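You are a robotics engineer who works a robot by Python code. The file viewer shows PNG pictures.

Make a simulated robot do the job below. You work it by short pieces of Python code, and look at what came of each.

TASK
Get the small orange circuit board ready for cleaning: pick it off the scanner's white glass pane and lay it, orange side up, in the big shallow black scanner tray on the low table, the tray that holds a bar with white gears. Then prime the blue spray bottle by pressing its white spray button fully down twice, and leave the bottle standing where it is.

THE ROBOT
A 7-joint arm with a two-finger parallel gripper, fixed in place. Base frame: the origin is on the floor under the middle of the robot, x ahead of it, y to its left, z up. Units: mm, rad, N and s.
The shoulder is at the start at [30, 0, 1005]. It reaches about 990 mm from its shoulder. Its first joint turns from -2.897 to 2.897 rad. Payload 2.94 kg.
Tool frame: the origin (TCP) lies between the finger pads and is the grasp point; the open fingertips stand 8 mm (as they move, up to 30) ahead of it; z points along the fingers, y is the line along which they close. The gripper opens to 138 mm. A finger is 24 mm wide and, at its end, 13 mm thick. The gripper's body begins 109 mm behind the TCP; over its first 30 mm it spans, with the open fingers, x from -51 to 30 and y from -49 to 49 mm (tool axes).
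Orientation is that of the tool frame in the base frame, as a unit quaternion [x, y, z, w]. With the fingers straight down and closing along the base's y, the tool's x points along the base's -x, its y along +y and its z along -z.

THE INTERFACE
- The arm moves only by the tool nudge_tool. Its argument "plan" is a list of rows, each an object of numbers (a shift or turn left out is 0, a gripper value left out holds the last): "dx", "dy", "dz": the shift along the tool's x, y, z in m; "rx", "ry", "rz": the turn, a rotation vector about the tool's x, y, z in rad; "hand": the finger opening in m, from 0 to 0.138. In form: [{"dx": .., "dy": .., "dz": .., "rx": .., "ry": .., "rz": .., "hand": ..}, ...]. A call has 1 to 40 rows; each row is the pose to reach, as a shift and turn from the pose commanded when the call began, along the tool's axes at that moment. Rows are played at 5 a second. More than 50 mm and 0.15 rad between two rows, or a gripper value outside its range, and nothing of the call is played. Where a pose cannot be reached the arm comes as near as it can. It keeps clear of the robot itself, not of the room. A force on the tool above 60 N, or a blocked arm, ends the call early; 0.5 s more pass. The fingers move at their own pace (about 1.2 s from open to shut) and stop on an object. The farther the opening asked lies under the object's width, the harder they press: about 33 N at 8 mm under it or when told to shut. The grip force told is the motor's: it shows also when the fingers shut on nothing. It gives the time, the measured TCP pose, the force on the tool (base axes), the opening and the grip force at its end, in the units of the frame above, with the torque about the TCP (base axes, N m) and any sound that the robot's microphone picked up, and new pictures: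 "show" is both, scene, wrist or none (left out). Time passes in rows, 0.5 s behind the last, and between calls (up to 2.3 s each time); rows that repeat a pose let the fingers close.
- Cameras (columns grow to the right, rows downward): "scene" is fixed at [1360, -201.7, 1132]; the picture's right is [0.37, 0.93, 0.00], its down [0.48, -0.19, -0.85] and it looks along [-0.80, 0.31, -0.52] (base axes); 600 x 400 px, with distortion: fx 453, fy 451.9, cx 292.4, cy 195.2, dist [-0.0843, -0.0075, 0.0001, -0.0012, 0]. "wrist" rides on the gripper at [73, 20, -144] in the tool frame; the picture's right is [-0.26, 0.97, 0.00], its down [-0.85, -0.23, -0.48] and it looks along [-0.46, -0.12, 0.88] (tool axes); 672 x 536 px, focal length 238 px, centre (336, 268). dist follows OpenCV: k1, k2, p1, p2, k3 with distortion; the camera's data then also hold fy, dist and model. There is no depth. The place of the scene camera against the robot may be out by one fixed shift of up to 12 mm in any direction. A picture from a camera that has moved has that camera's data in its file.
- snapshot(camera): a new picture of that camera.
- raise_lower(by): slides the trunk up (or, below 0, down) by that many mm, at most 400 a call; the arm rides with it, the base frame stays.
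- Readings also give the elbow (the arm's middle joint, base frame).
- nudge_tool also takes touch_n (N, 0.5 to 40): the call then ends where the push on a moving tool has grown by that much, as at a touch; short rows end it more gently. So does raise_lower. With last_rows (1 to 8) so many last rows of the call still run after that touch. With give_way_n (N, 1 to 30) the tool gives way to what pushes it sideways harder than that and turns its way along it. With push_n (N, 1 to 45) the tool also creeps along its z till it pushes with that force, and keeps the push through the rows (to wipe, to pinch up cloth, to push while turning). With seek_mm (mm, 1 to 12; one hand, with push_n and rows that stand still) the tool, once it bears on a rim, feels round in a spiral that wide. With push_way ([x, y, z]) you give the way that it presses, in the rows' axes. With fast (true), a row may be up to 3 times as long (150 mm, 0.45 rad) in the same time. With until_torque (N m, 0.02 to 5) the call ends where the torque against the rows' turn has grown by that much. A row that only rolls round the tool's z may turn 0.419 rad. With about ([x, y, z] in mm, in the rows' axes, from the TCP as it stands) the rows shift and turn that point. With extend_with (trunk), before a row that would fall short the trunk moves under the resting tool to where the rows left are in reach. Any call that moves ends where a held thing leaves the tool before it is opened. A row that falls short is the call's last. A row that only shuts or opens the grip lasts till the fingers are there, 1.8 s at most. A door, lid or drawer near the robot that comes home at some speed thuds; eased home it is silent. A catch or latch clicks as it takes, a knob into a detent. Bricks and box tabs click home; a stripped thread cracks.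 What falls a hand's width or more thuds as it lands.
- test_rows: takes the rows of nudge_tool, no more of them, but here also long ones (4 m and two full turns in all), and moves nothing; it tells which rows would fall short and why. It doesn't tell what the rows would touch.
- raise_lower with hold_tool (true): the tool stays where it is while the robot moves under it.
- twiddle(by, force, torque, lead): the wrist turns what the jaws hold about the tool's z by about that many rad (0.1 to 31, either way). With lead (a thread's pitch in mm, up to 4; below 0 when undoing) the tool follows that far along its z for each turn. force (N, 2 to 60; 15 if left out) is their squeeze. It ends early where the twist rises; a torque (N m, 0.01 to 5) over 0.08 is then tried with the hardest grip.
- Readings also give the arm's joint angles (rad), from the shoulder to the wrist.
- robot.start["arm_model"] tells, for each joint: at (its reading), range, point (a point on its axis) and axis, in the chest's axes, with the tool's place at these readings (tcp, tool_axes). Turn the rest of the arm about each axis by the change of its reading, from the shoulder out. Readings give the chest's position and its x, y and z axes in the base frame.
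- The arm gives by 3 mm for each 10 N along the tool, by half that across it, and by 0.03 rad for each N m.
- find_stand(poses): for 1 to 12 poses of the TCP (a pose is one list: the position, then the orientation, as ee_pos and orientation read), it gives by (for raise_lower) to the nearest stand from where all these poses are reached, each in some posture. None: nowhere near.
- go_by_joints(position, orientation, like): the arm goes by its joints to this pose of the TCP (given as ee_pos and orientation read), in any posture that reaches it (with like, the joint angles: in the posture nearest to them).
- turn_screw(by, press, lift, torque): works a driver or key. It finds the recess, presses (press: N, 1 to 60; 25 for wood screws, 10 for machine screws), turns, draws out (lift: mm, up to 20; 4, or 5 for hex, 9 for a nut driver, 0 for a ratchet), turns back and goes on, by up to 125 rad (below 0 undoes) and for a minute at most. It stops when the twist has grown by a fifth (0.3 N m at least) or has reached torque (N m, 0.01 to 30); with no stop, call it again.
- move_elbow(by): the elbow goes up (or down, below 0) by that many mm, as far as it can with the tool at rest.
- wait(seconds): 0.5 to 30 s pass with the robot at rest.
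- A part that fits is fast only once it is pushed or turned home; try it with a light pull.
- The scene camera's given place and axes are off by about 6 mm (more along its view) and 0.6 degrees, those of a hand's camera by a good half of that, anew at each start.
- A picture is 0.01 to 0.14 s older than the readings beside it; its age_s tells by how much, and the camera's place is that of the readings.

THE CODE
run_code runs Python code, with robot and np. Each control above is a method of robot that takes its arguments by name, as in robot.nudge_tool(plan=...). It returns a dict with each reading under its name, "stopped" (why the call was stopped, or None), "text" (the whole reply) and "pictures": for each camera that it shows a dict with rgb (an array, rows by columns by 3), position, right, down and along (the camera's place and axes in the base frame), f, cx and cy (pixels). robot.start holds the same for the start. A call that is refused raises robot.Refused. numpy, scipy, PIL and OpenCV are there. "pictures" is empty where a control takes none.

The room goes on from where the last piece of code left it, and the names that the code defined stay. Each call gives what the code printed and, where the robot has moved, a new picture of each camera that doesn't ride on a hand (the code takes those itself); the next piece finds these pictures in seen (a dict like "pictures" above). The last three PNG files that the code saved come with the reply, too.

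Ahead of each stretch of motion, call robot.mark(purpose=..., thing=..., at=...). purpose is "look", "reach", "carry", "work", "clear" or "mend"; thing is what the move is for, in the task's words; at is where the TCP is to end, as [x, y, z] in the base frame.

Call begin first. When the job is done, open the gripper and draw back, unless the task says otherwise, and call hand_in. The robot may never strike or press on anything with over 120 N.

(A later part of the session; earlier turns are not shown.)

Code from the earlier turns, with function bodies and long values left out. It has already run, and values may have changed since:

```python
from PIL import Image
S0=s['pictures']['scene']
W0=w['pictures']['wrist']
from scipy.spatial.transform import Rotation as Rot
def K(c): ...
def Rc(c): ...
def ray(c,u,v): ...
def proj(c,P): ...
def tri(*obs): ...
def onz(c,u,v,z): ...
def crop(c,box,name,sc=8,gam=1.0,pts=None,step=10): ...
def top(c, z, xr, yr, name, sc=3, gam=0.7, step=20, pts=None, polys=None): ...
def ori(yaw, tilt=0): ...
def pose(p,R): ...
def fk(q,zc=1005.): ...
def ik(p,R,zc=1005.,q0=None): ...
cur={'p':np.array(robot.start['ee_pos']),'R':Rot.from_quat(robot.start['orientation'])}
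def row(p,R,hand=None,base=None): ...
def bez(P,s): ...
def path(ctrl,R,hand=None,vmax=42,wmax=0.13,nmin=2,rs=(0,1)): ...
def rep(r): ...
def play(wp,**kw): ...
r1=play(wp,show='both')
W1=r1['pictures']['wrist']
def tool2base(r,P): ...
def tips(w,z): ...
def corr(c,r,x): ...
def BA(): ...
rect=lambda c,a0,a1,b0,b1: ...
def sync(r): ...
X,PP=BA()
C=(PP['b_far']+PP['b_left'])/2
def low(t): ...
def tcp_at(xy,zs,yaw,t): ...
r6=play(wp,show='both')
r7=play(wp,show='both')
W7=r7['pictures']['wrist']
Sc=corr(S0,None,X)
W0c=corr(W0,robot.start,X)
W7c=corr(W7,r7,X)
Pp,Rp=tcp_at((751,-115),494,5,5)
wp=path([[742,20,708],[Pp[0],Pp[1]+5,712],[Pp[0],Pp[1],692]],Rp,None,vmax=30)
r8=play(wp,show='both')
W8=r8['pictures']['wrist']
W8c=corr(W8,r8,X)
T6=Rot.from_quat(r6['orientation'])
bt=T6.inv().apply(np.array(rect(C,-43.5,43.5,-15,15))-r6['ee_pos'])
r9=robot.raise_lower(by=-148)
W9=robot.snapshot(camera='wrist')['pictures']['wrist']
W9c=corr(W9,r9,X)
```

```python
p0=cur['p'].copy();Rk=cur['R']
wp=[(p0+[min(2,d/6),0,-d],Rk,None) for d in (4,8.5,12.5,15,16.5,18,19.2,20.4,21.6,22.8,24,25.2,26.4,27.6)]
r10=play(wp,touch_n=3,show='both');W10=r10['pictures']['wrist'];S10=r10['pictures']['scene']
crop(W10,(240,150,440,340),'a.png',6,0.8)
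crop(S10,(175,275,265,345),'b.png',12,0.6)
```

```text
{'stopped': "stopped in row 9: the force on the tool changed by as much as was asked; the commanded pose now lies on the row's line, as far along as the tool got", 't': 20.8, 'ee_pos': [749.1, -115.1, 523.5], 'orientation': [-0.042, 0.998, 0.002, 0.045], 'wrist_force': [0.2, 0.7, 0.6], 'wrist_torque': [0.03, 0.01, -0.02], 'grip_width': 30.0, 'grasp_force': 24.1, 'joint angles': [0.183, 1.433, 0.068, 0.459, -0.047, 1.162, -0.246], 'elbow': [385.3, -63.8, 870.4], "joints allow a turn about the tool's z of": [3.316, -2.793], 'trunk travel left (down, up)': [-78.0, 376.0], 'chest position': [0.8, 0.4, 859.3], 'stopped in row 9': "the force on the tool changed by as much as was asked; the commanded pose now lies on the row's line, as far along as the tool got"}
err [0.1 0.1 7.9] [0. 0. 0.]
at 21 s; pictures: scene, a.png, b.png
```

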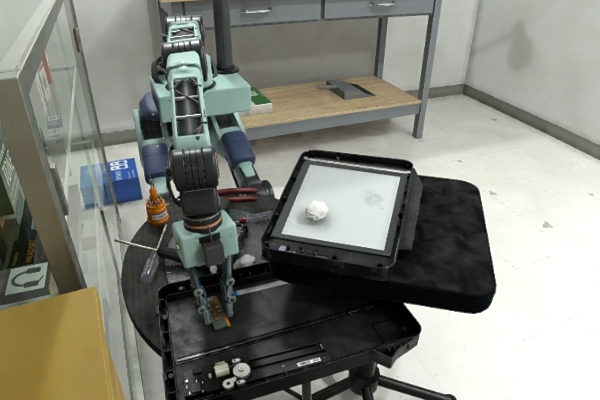

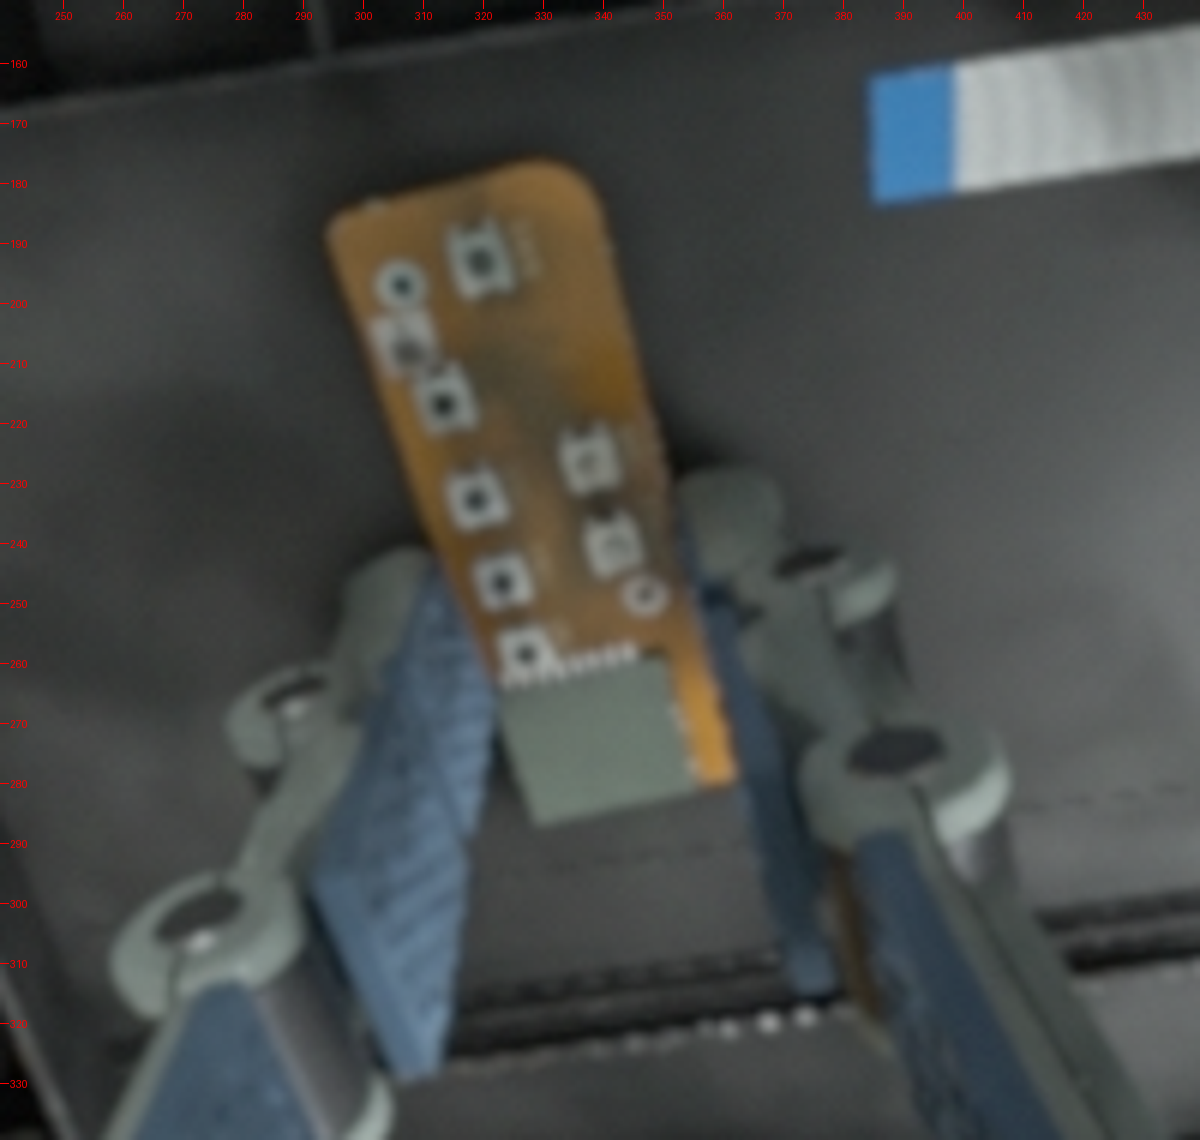

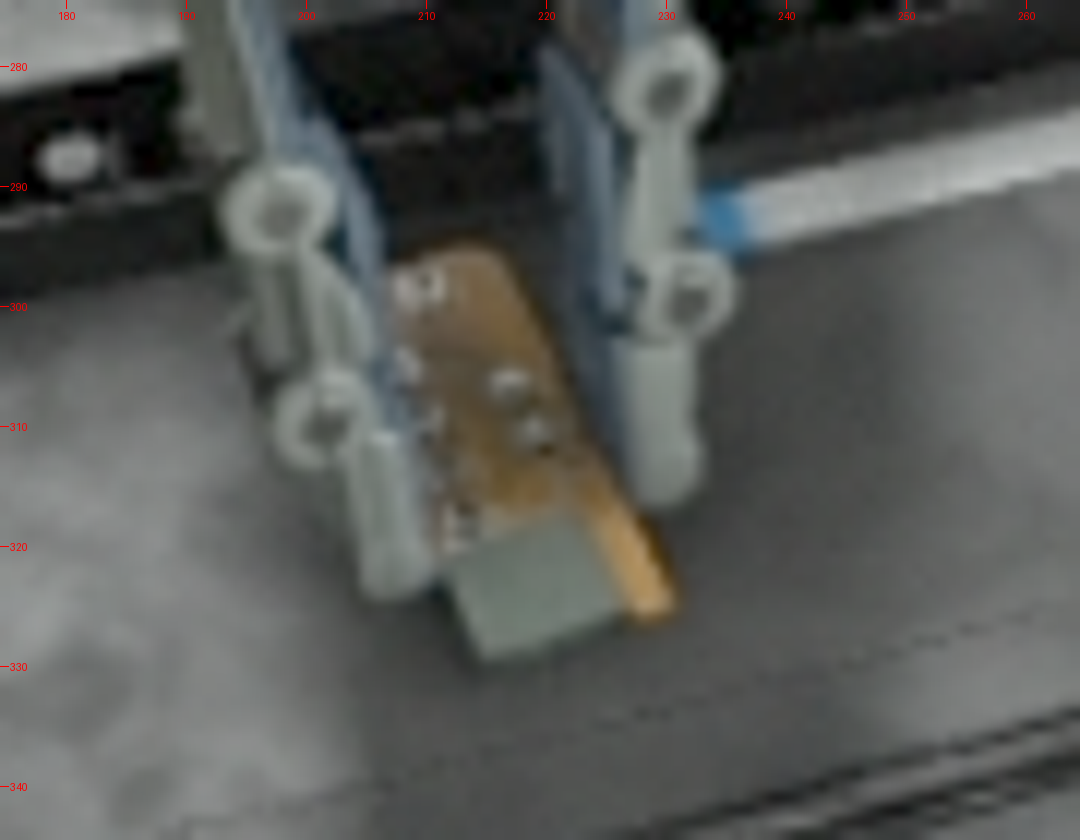

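```python
p0=cur['p'].copy();Rk=cur['R']
end=p0+[-12,0,75]
robot.mark(purpose='clear',thing='small orange circuit board',at=end.round(1).tolist())
wp=[(p0+[0,0,0.3],Rk,34),(p0+[0,0,1.2],Rk,42),(p0+[0,0,2.5],Rk,44),(p0+[0,0,8],Rk,44),(p0+[-1,0,22],Rk,44),(p0+[-4,0,44],Rk,44),(p0+[-9,0,65],Rk,44),(end,Rk,44)]
r11=play(wp,show='both');W11=r11['pictures']['wrist'];S11=r11['pictures']['scene']
crop(W11,(200,100,480,340),'a.png',4,0.8)
crop(S11,(175,265,265,345),'b.png',12,0.6)
```

```text
{'stopped': None, 't': 23.2, 'ee_pos': [737.0, -115.2, 600.6], 'orientation': [-0.042, 0.998, 0.002, 0.046], 'wrist_force': [-0.5, 0.2, -0.3], 'wrist_torque': [0.0, 0.03, 0.09], 'grip_width': 42.4, 'grasp_force': 0.0, 'joint angles': [0.194, 1.216, 0.068, 0.682, -0.044, 1.154, -0.243], 'elbow': [371.5, -65.2, 952.2], "joints allow a turn about the tool's z of": [3.491, -2.967], 'trunk travel left (down, up)': [-78.0, 376.0], 'chest position': [0.9, 0.4, 859.3]}
err [-0.1 -0.1  2.1] [ 0.0001 -0.002  -0.    ]
at 23 s; pictures: scene, a.png, b.png
```

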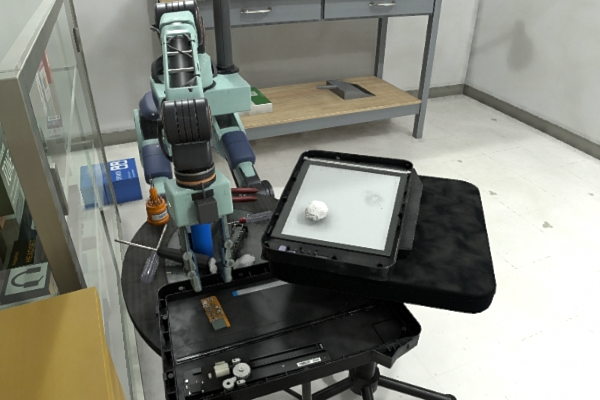

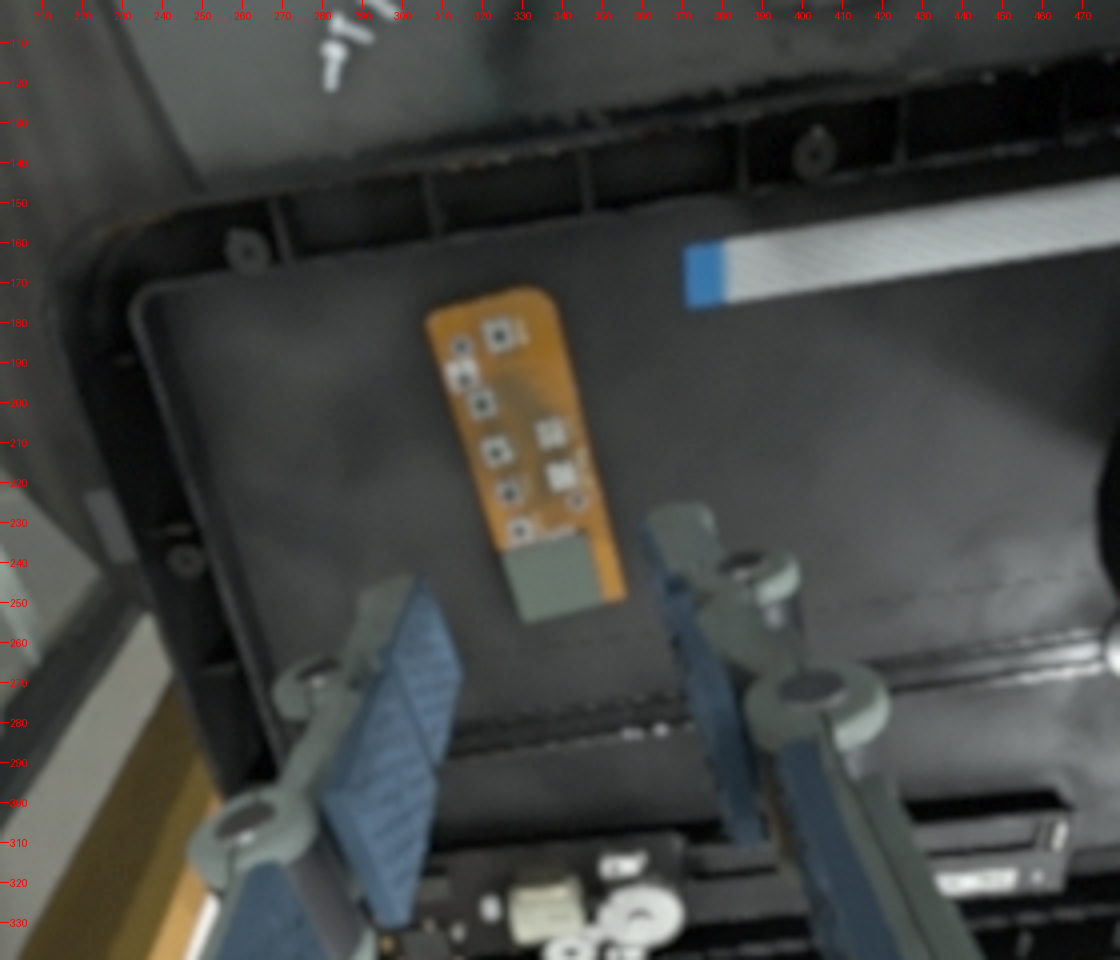

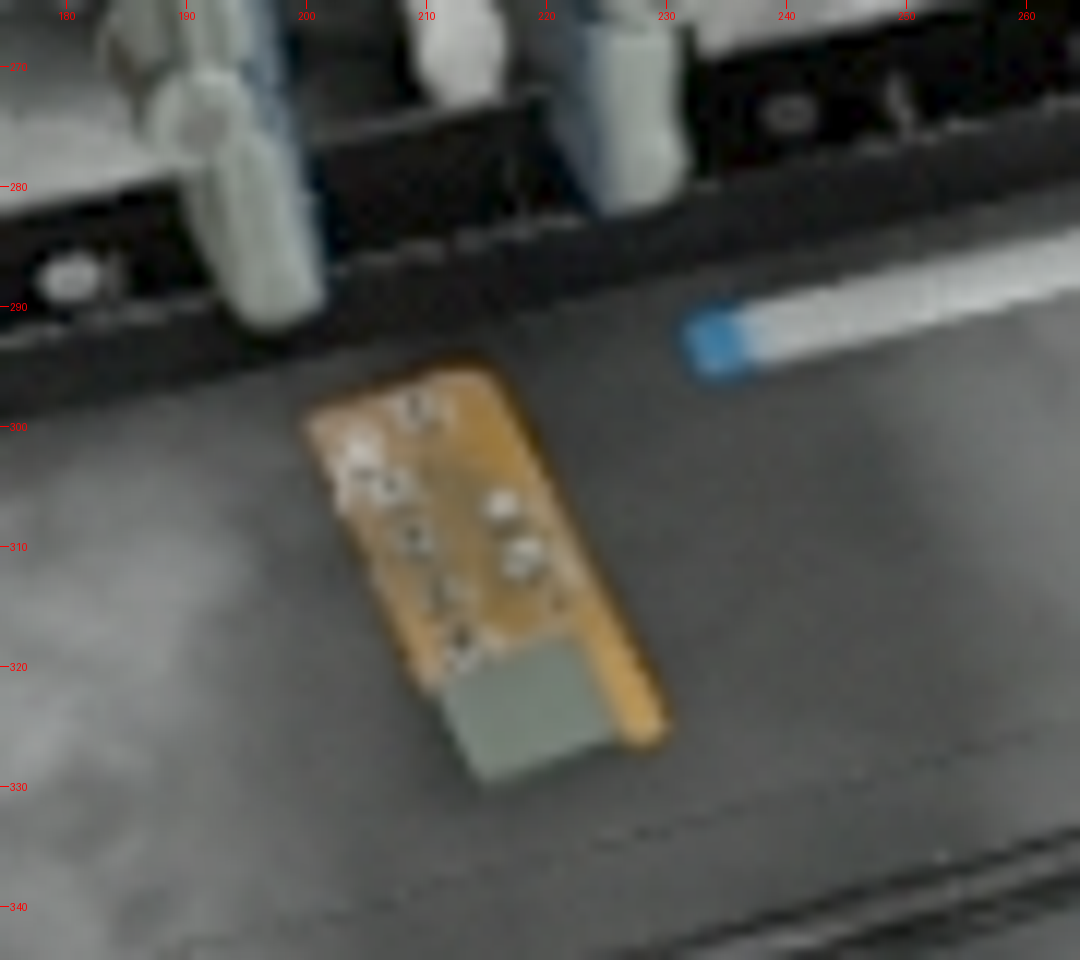

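```python
sync(r11)
B=PP['button'].copy();Rb=ori(0,0)
robot.mark(purpose='reach',thing='white spray button of the blue spray bottle',at=(B+[0,0,25]).round(1).tolist())
wp=path([[720,-113,720],[B[0]+25,B[1],760],[B[0],B[1],700]],Rb,0,vmax=38)
print([w[0].round(0).tolist() for w in wp]);t=robot.test_rows(plan=[row(*w) for w in wp])['text'];print(t)
assert t.startswith('every')
r12=play(wp,show='both');W12=r12['pictures']['wrist'];S12=r12['pictures']['scene']
Image.fromarray(((W12['rgb']/255.)**0.8*255).astype(np.uint8)).resize((1344,1072),Image.LANCZOS).save('w.png')
crop(W12,(270,130,400,290),'a.png',7,1.0,pts=proj(corr(W12,r12,X),[B]))
crop(S12,(165,150,235,230),'b.png',14,1.0,pts=proj(Sc,[B]+list(tool2base(r12,[[-12,0,25],[12,0,25]]))))
```

```text
[[736.0, -115.0, 607.0], [732.0, -115.0, 623.0], [724.0, -114.0, 646.0], [708.0, -112.0, 672.0], [685.0, -109.0, 696.0], [655.0, -106.0, 715.0], [623.0, -103.0, 726.0], [593.0, -100.0, 727.0], [571.0, -99.0, 717.0], [560.0, -98.0, 705.0], [557.0, -98.0, 700.0]]
every row is in reach
{'stopped': None, 't': 25.8, 'ee_pos': [557.2, -99.2, 700.2], 'orientation': [-0.001, 1.0, 0.001, 0.001], 'wrist_force': [0.3, 1.5, 0.1], 'wrist_torque': [0.0, -0.01, -0.01], 'grip_width': 0.0, 'grasp_force': 26.7, 'joint angles': [0.22, 0.585, 0.045, 1.583, -0.026, 0.974, -0.169], 'elbow': [251.4, -48.6, 1140.4], "joints allow a turn about the tool's z of": [3.84, -3.491], 'trunk travel left (down, up)': [-78.0, 376.0], 'chest position': [0.8, 0.4, 859.4]}
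err [ 0.2 -1.2  0.2] [-0.002 -0.002 -0.002]
at 26 s; pictures: scene, w.png, a.png, b.png
```

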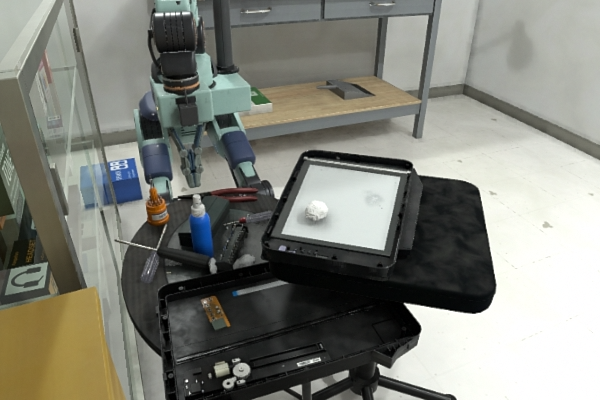

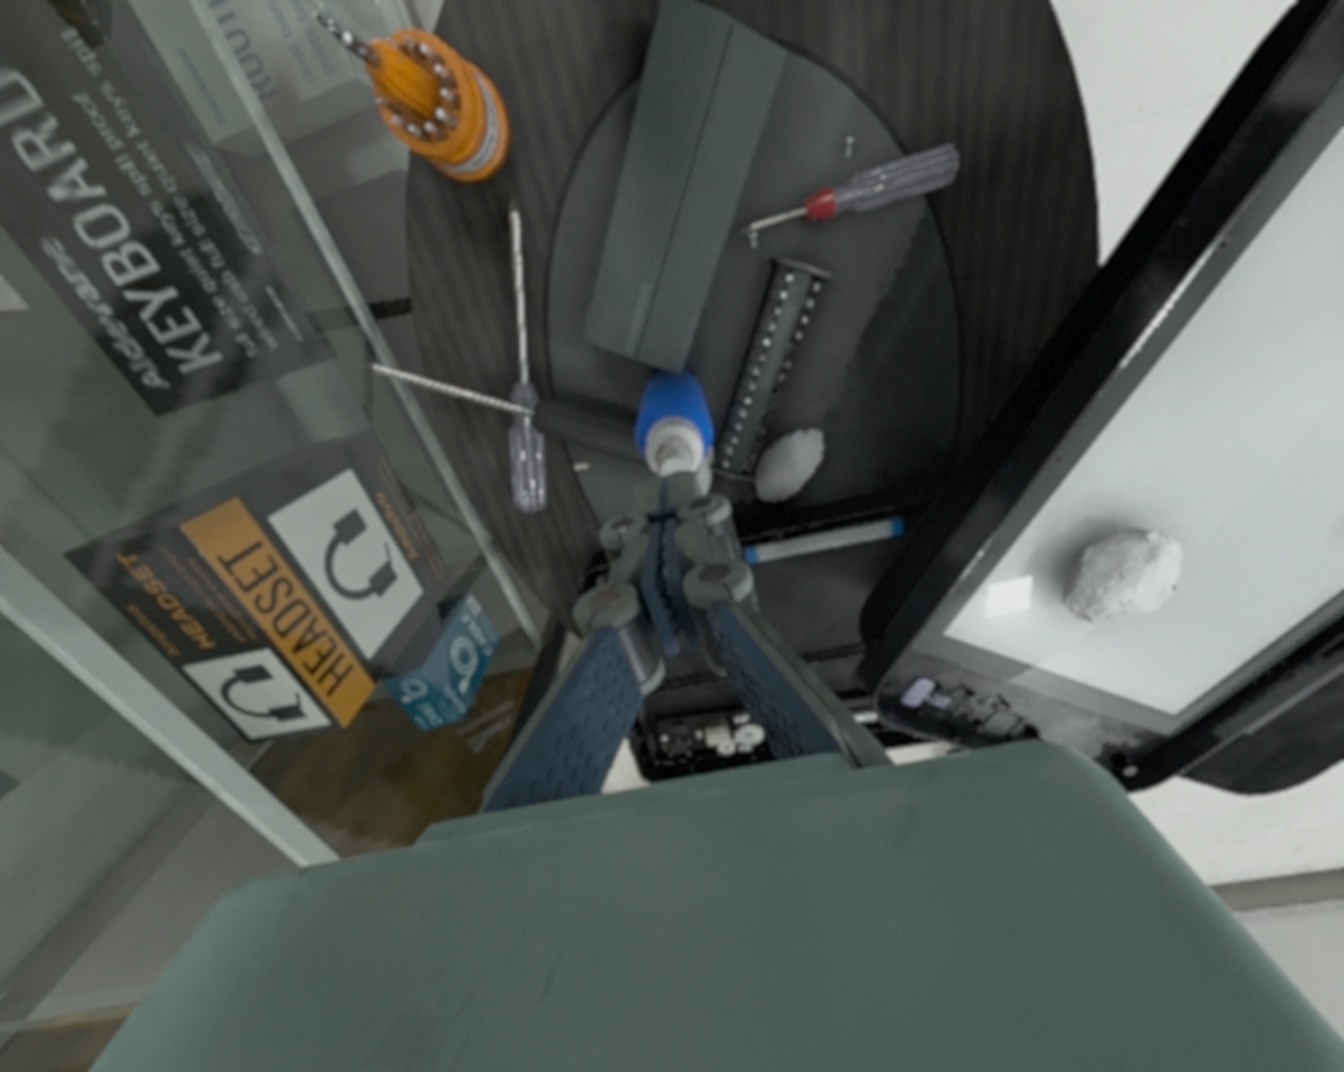

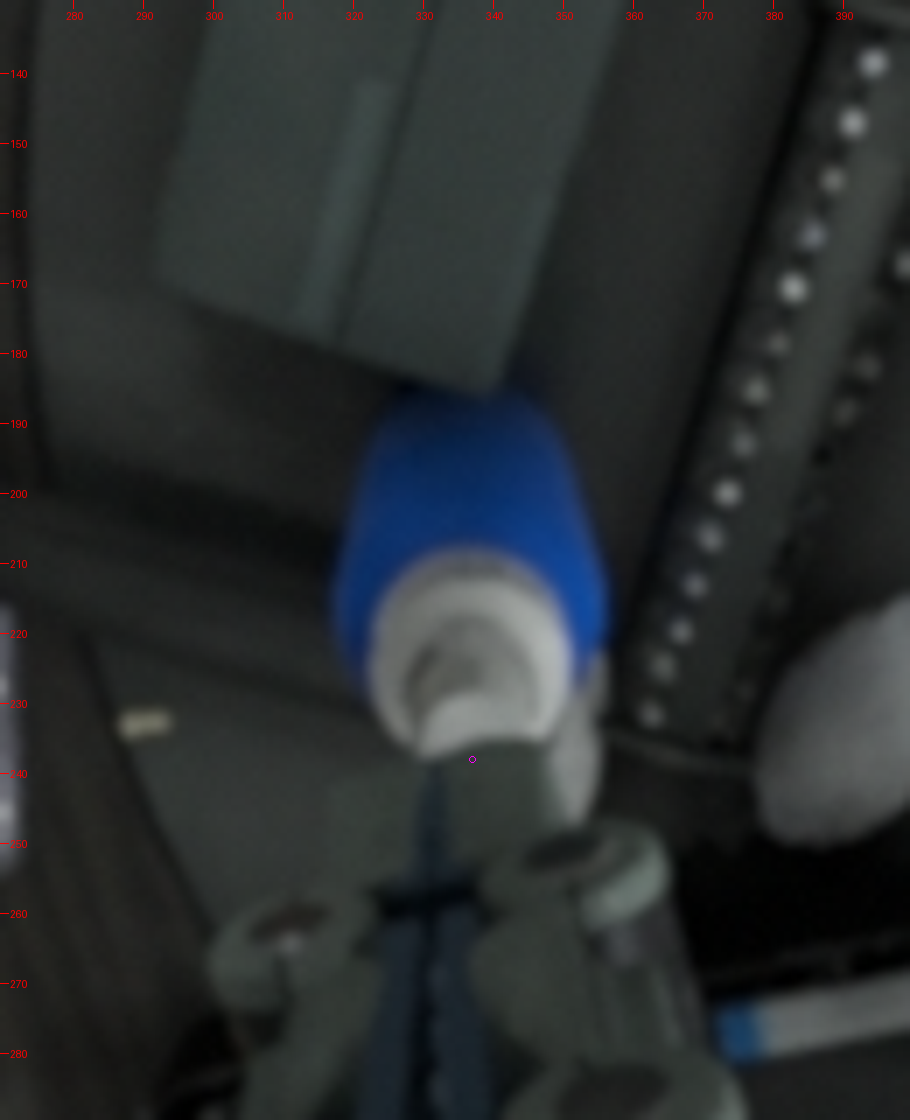

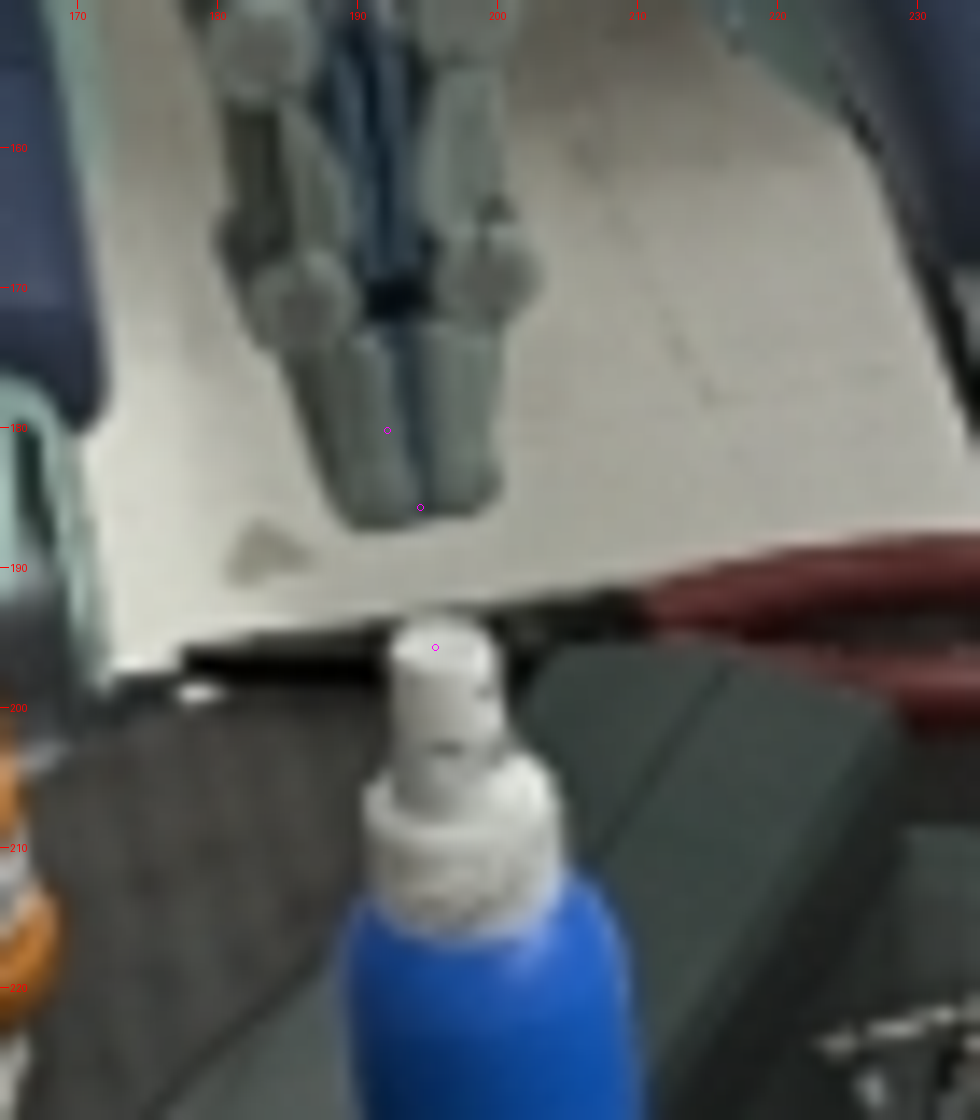

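```python
W12c=corr(W12,r12,X)
B,e=tri((Sc,196.2,195.9),(W12c,337.3,236.3));print(B,e)
print('collar',tri((Sc,197.4,206.3),(W12c,336.8,226)))
th=np.linspace(0,2*np.pi,17)[:-1]
def circ(c,r,z):return np.stack([c[0]+r*np.cos(th),c[1]+r*np.sin(th),np.full(16,z)],1)
P=np.r_[circ(B,7.2,B[2]),circ(B,14,B[2]-24),circ(B,21,B[2]-52),circ(B,21,492)]
crop(W12,(305,175,370,255),'a.png',14,0.8,pts=proj(W12c,P))
crop(S12,(175,180,235,270),'b.png',12,1.0,pts=proj(Sc,P))
```

```text
[556.  -97.  643.5] [0.4, 0.4]
collar (array([555. , -97.2, 617.7]), [0.4, 0.4])
at 26 s; pictures: a.png, b.png
```

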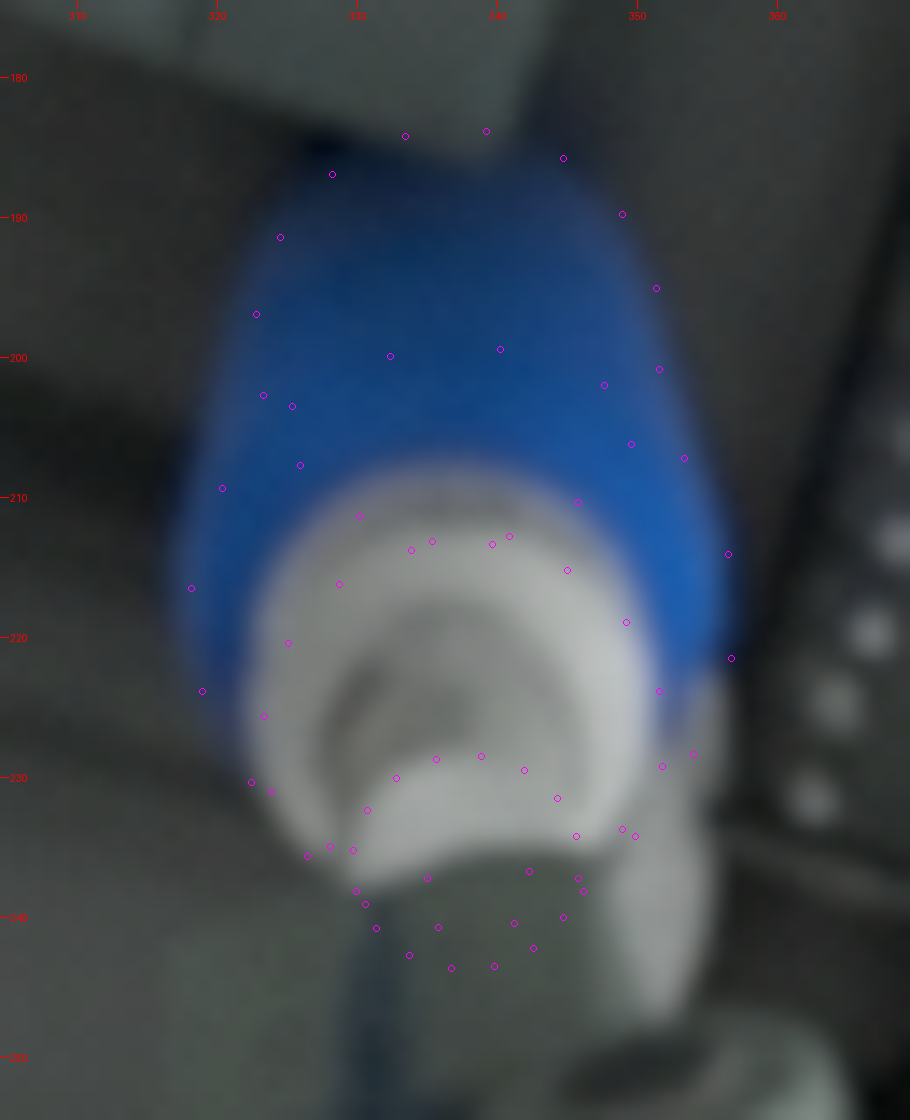

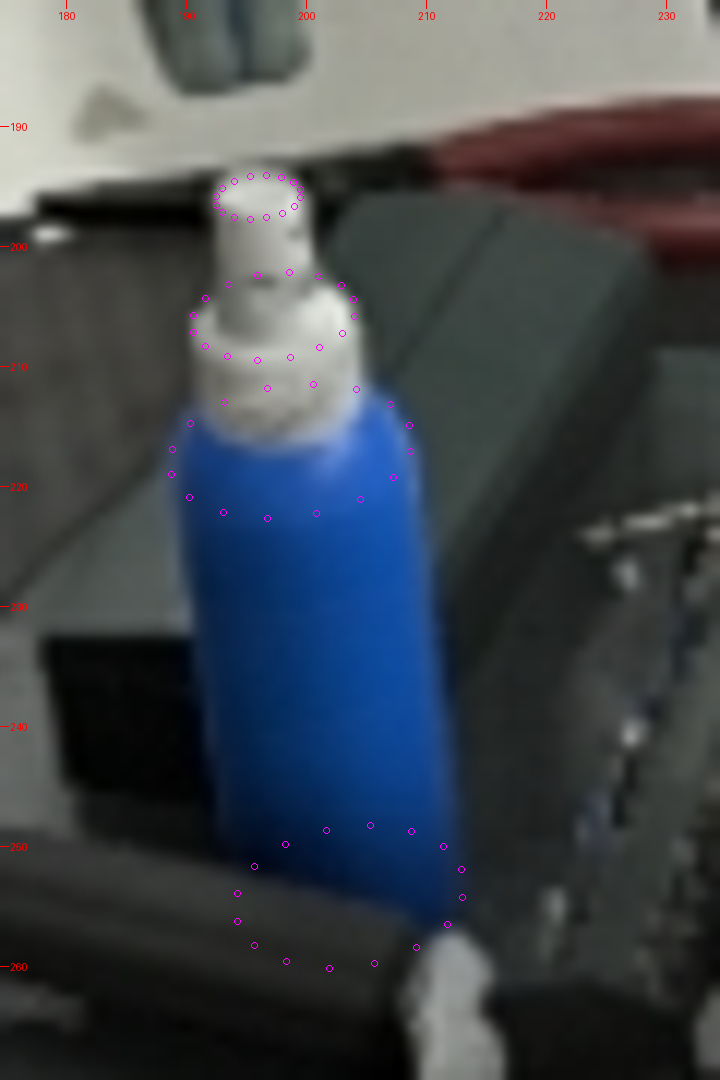

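```python
sync(r12);B=np.array([555.7,-97.4,644.])
robot.mark(purpose='reach',thing='white spray button of the blue spray bottle',at=[555.7,-97.4,670.5])
p0=cur['p'].copy()
wp=[]
for i,z in enumerate((696,691,686,681,677,674.5,672.8,671.4,670,668.6,667.2,665.8,664.4)):
    a=min(1,(i+1)/3);p=p0*(1-a)+B*a;p[2]=z;wp.append((p,Rb,None))
r13=play(wp,touch_n=2.5,show='both');W13=r13['pictures']['wrist'];S13=r13['pictures']['scene']
crop(W13,(290,175,380,285),'a.png',10,0.8)
crop(S13,(170,165,230,235),'b.png',14,1.0)
```

```text
{'stopped': "stopped in row 9: the force on the tool changed by as much as was asked; the commanded pose now lies on the row's line, as far along as the tool got", 't': 28.1, 'ee_pos': [556.3, -96.6, 672.5], 'orientation': [-0.002, 1.0, 0.001, 0.001], 'wrist_force': [-0.3, 0.6, 0.1], 'wrist_torque': [0.01, 0.01, 0.0], 'grip_width': 0.0, 'grasp_force': 27.1, 'joint angles': [0.215, 0.62, 0.044, 1.611, -0.028, 0.911, -0.166], 'elbow': [260.5, -48.7, 1129.8], "joints allow a turn about the tool's z of": [3.84, -3.491], 'trunk travel left (down, up)': [-78.0, 376.0], 'chest position': [0.8, 0.4, 859.3], 'stopped in row 9': "the force on the tool changed by as much as was asked; the commanded pose now lies on the row's line, as far along as the tool got"}
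err [0.6 0.8 8.1] [-0.002 -0.002 -0.004]
at 28 s; pictures: scene, a.png, b.png
```

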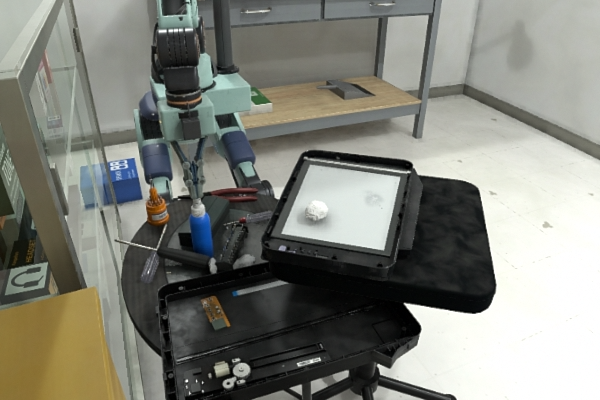

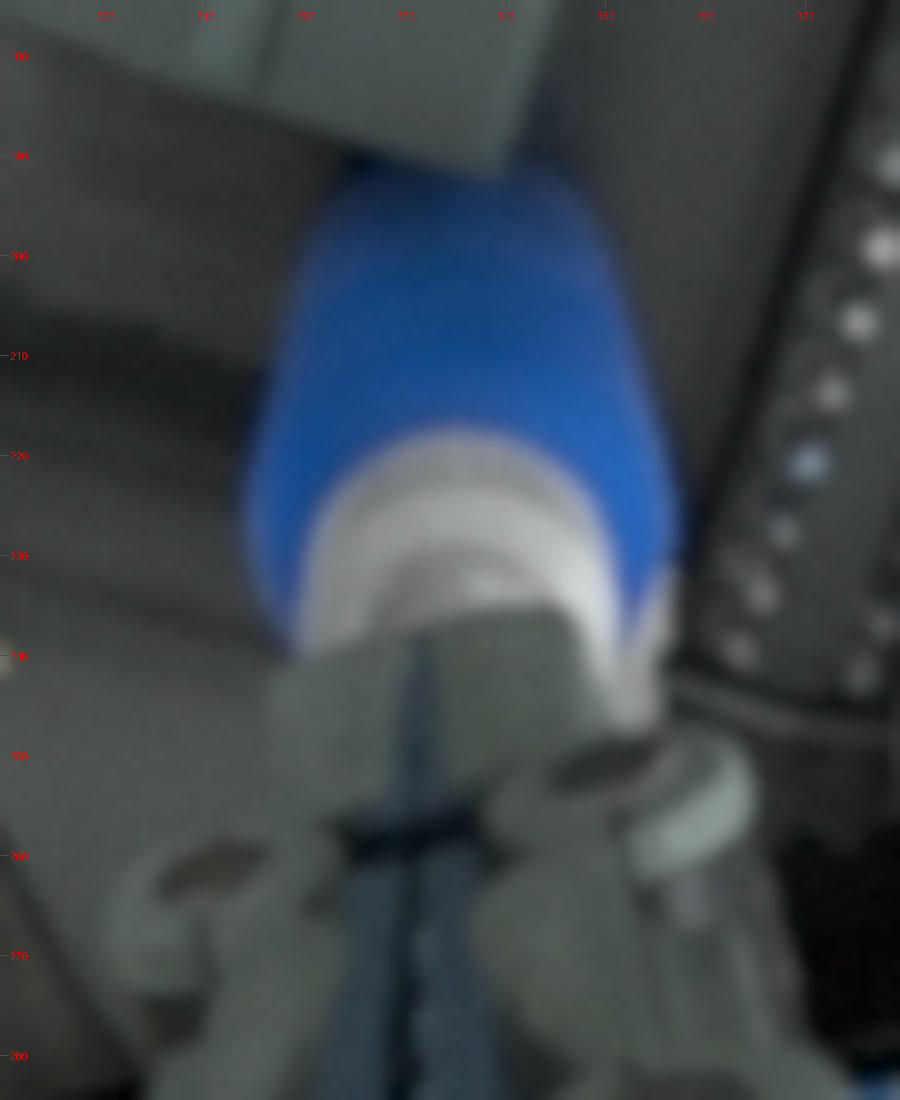

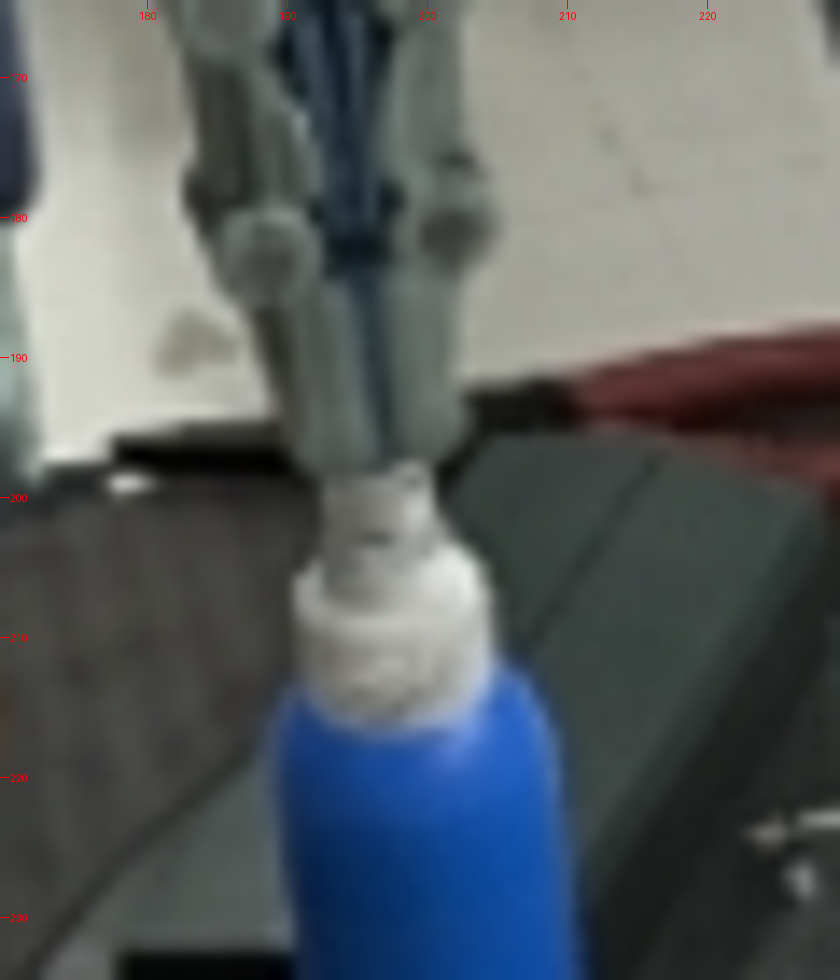

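```python
Pc=cur['p'].copy();Rk=cur['R']
robot.mark(purpose='work',thing='white spray button of the blue spray bottle',at=(Pc-[0,0,7]).round(1).tolist())
log=[]
def note(r,d):
    F=r.get('mean force',r['wrist_force']);log.append((d,round(Pc[2]-r['ee_pos'][2],2),F));return F
r=play([(Pc-[0,0,d],Rk,None) for d in (2,4.5,7,9,10)],show='both');F=note(r,10);d=10
while d<19 and np.hypot(F[0],F[1])<4 and F[2]<28:
    r=play([(Pc-[0,0,d+1.5],Rk,None),(Pc-[0,0,d+3],Rk,None)],show='both');d+=3;F=note(r,d)
    if log[-1][1]-log[-2][1]<0.6:break
print(log);r14=r;W14=r['pictures']['wrist'];S14=r['pictures']['scene']
crop(W14,(290,175,380,285),'a.png',10,0.8)
crop(S14,(170,165,230,235),'b.png',14,1.0)
```

```text
{'stopped': None, 't': 29.5, 'ee_pos': [555.5, -96.4, 667.1], 'orientation': [-0.001, 1.0, 0.001, 0.003], 'wrist_force': [-1.7, -0.8, 12.1], 'wrist_torque': [0.0, 0.03, 0.02], 'grip_width': 0.0, 'grasp_force': 26.6, 'joint angles': [0.215, 0.627, 0.044, 1.614, -0.03, 0.897, -0.164], 'elbow': [262.4, -49.2, 1131.4], "joints allow a turn about the tool's z of": [3.84, -3.491], 'trunk travel left (down, up)': [-78.0, 376.0], 'chest position': [-0.1, 0.5, 857.8], 'heard': 'click'}
err [-0.8  0.2  4.6] [ 0.    -0.004  0.002]
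{'stopped': None, 't': 30.1, 'ee_pos': [556.0, -96.4, 666.9], 'orientation': [-0.002, 1.0, 0.001, 0.004], 'wrist_force': [-1.3, -0.1, 18.6], 'wrist_torque': [0.02, 0.06, 0.0], 'grip_width': 0.0, 'grasp_force': 26.8, 'joint angles': [0.215, 0.628, 0.044, 1.614, -0.03, 0.895, -0.164], 'elbow': [262.4, -49.2, 1131.4], "joints allow a turn about the tool's z of": [3.84, -3.491], 'trunk travel left (down, up)': [-78.0, 376.0], 'chest position': [-0.4, 0.6, 857.8]}
err [-0.3  0.2  7.4] [ 0.    -0.006 -0.   ]
[(10, np.float64(5.4), [-1.7, -0.8, 12.1]), (13, np.float64(5.6), [-1.3, -0.1, 18.6])]
at 30 s; pictures: scene, a.png, b.png
```

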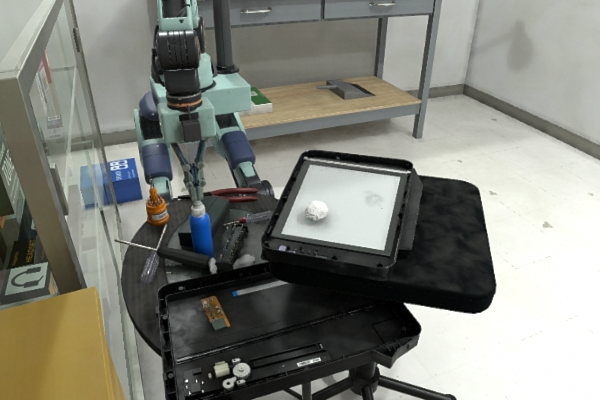

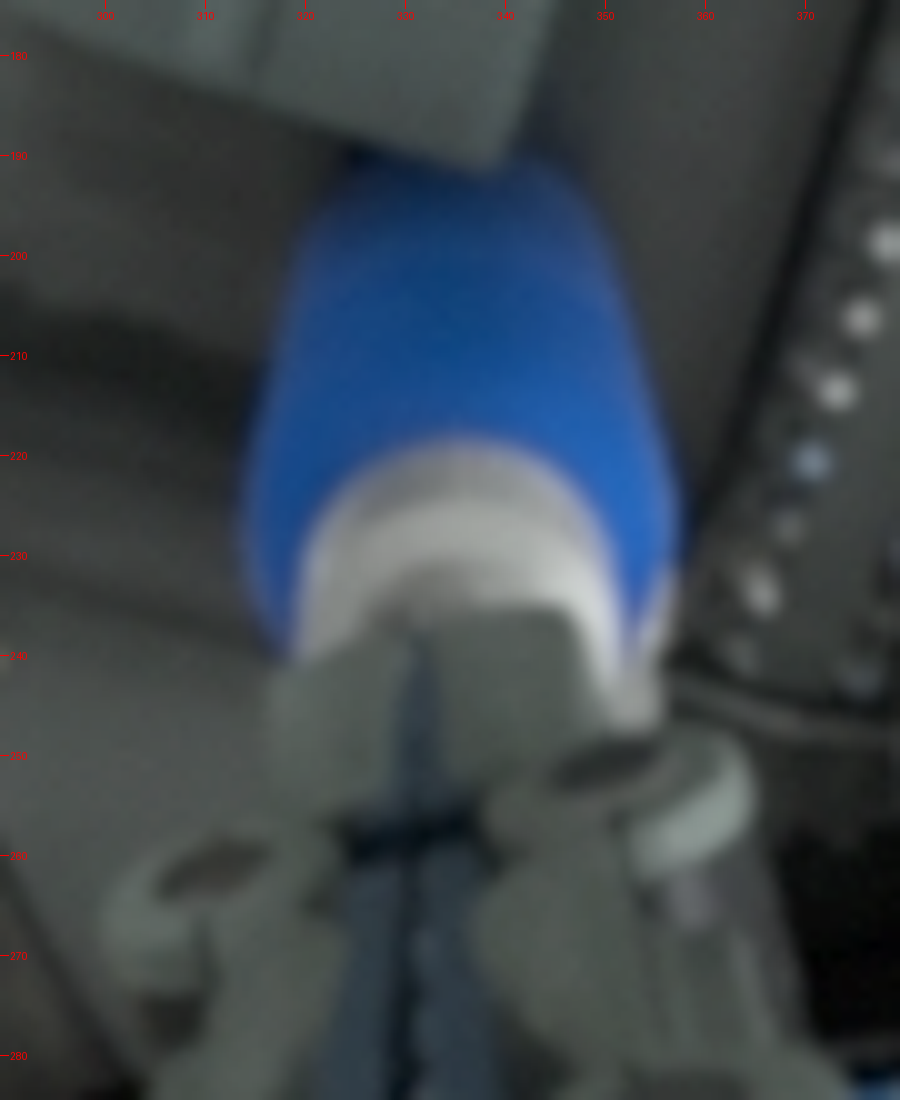

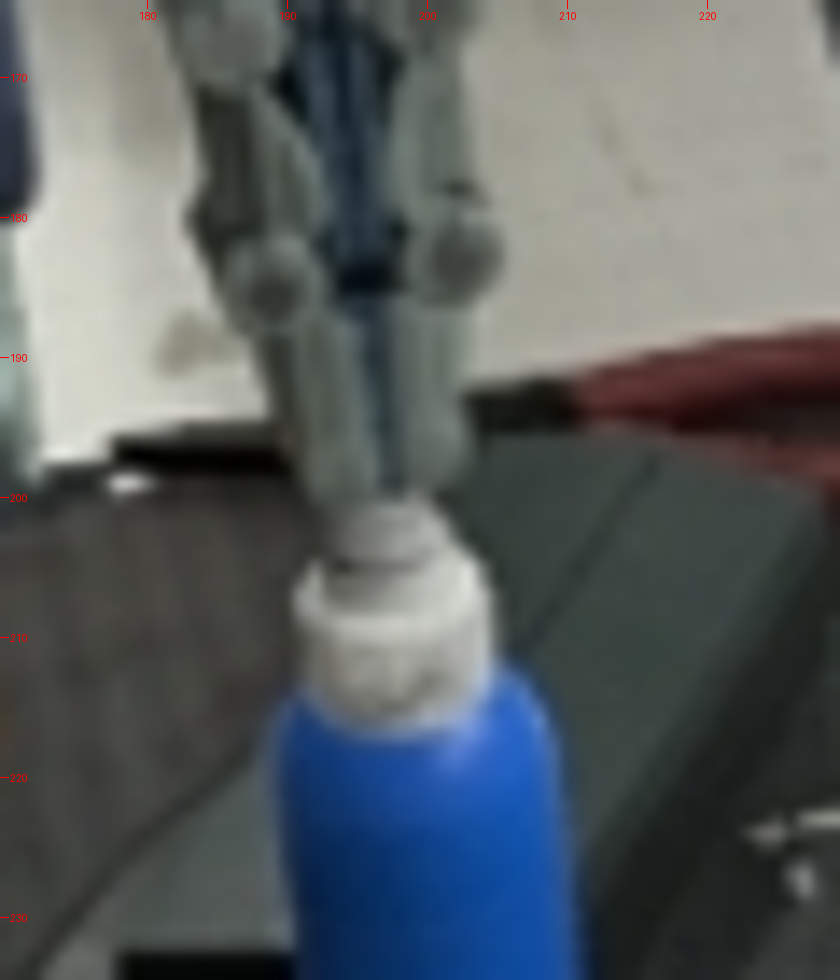

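```python
robot.mark(purpose='work',thing='white spray button of the blue spray bottle',at=(Pc-[0,0,5.6]).round(1).tolist())
r15=play([(Pc-[0,0,d],Rk,None) for d in (10,5,0,-3,-4)],show='both');S15=r15['pictures']['scene']
crop(S15,(170,165,230,235),'a.png',14,1.0)
assert r15['stopped'] is None and abs(r15['wrist_force'][2])<2 and r15['ee_pos'][2]>Pc[2]+1.5
r16=play([(Pc-[0,0,d],Rk,None) for d in (-2,1,4,7,10,12,13)],show='both');S16=r16['pictures']['scene']
crop(S16,(170,165,230,235),'b.png',14,1.0)
```

```text
{'stopped': None, 't': 31.5, 'ee_pos': [555.9, -96.6, 677.3], 'orientation': [-0.001, 1.0, 0.002, 0.001], 'wrist_force': [0.7, -0.8, -0.4], 'wrist_torque': [-0.03, 0.0, 0.02], 'grip_width': 0.0, 'grasp_force': 26.4, 'joint angles': [0.215, 0.613, 0.044, 1.607, -0.028, 0.922, -0.166], 'elbow': [259.8, -48.1, 1135.1], "joints allow a turn about the tool's z of": [3.84, -3.491], 'trunk travel left (down, up)': [-78.0, 376.0], 'chest position': [-0.2, -1.1, 858.3]}
err [-0.4  0.   0.8] [-0.002 -0.     0.002]
{'stopped': None, 't': 33.1, 'ee_pos': [557.0, -96.9, 667.4], 'orientation': [-0.003, 1.0, 0.001, 0.004], 'wrist_force': [-1.7, 0.8, 18.8], 'wrist_torque': [0.0, 0.05, -0.01], 'grip_width': 0.0, 'grasp_force': 26.7, 'joint angles': [0.213, 0.628, 0.042, 1.613, -0.03, 0.895, -0.164], 'elbow': [259.9, -49.0, 1130.5], "joints allow a turn about the tool's z of": [3.84, -3.491], 'trunk travel left (down, up)': [-78.0, 376.0], 'chest position': [-1.2, 0.5, 857.9], 'heard': 'click'}
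err [ 0.7 -0.3  7.9] [ 0.    -0.006 -0.002]
at 33 s; pictures: scene, a.png, b.png
```

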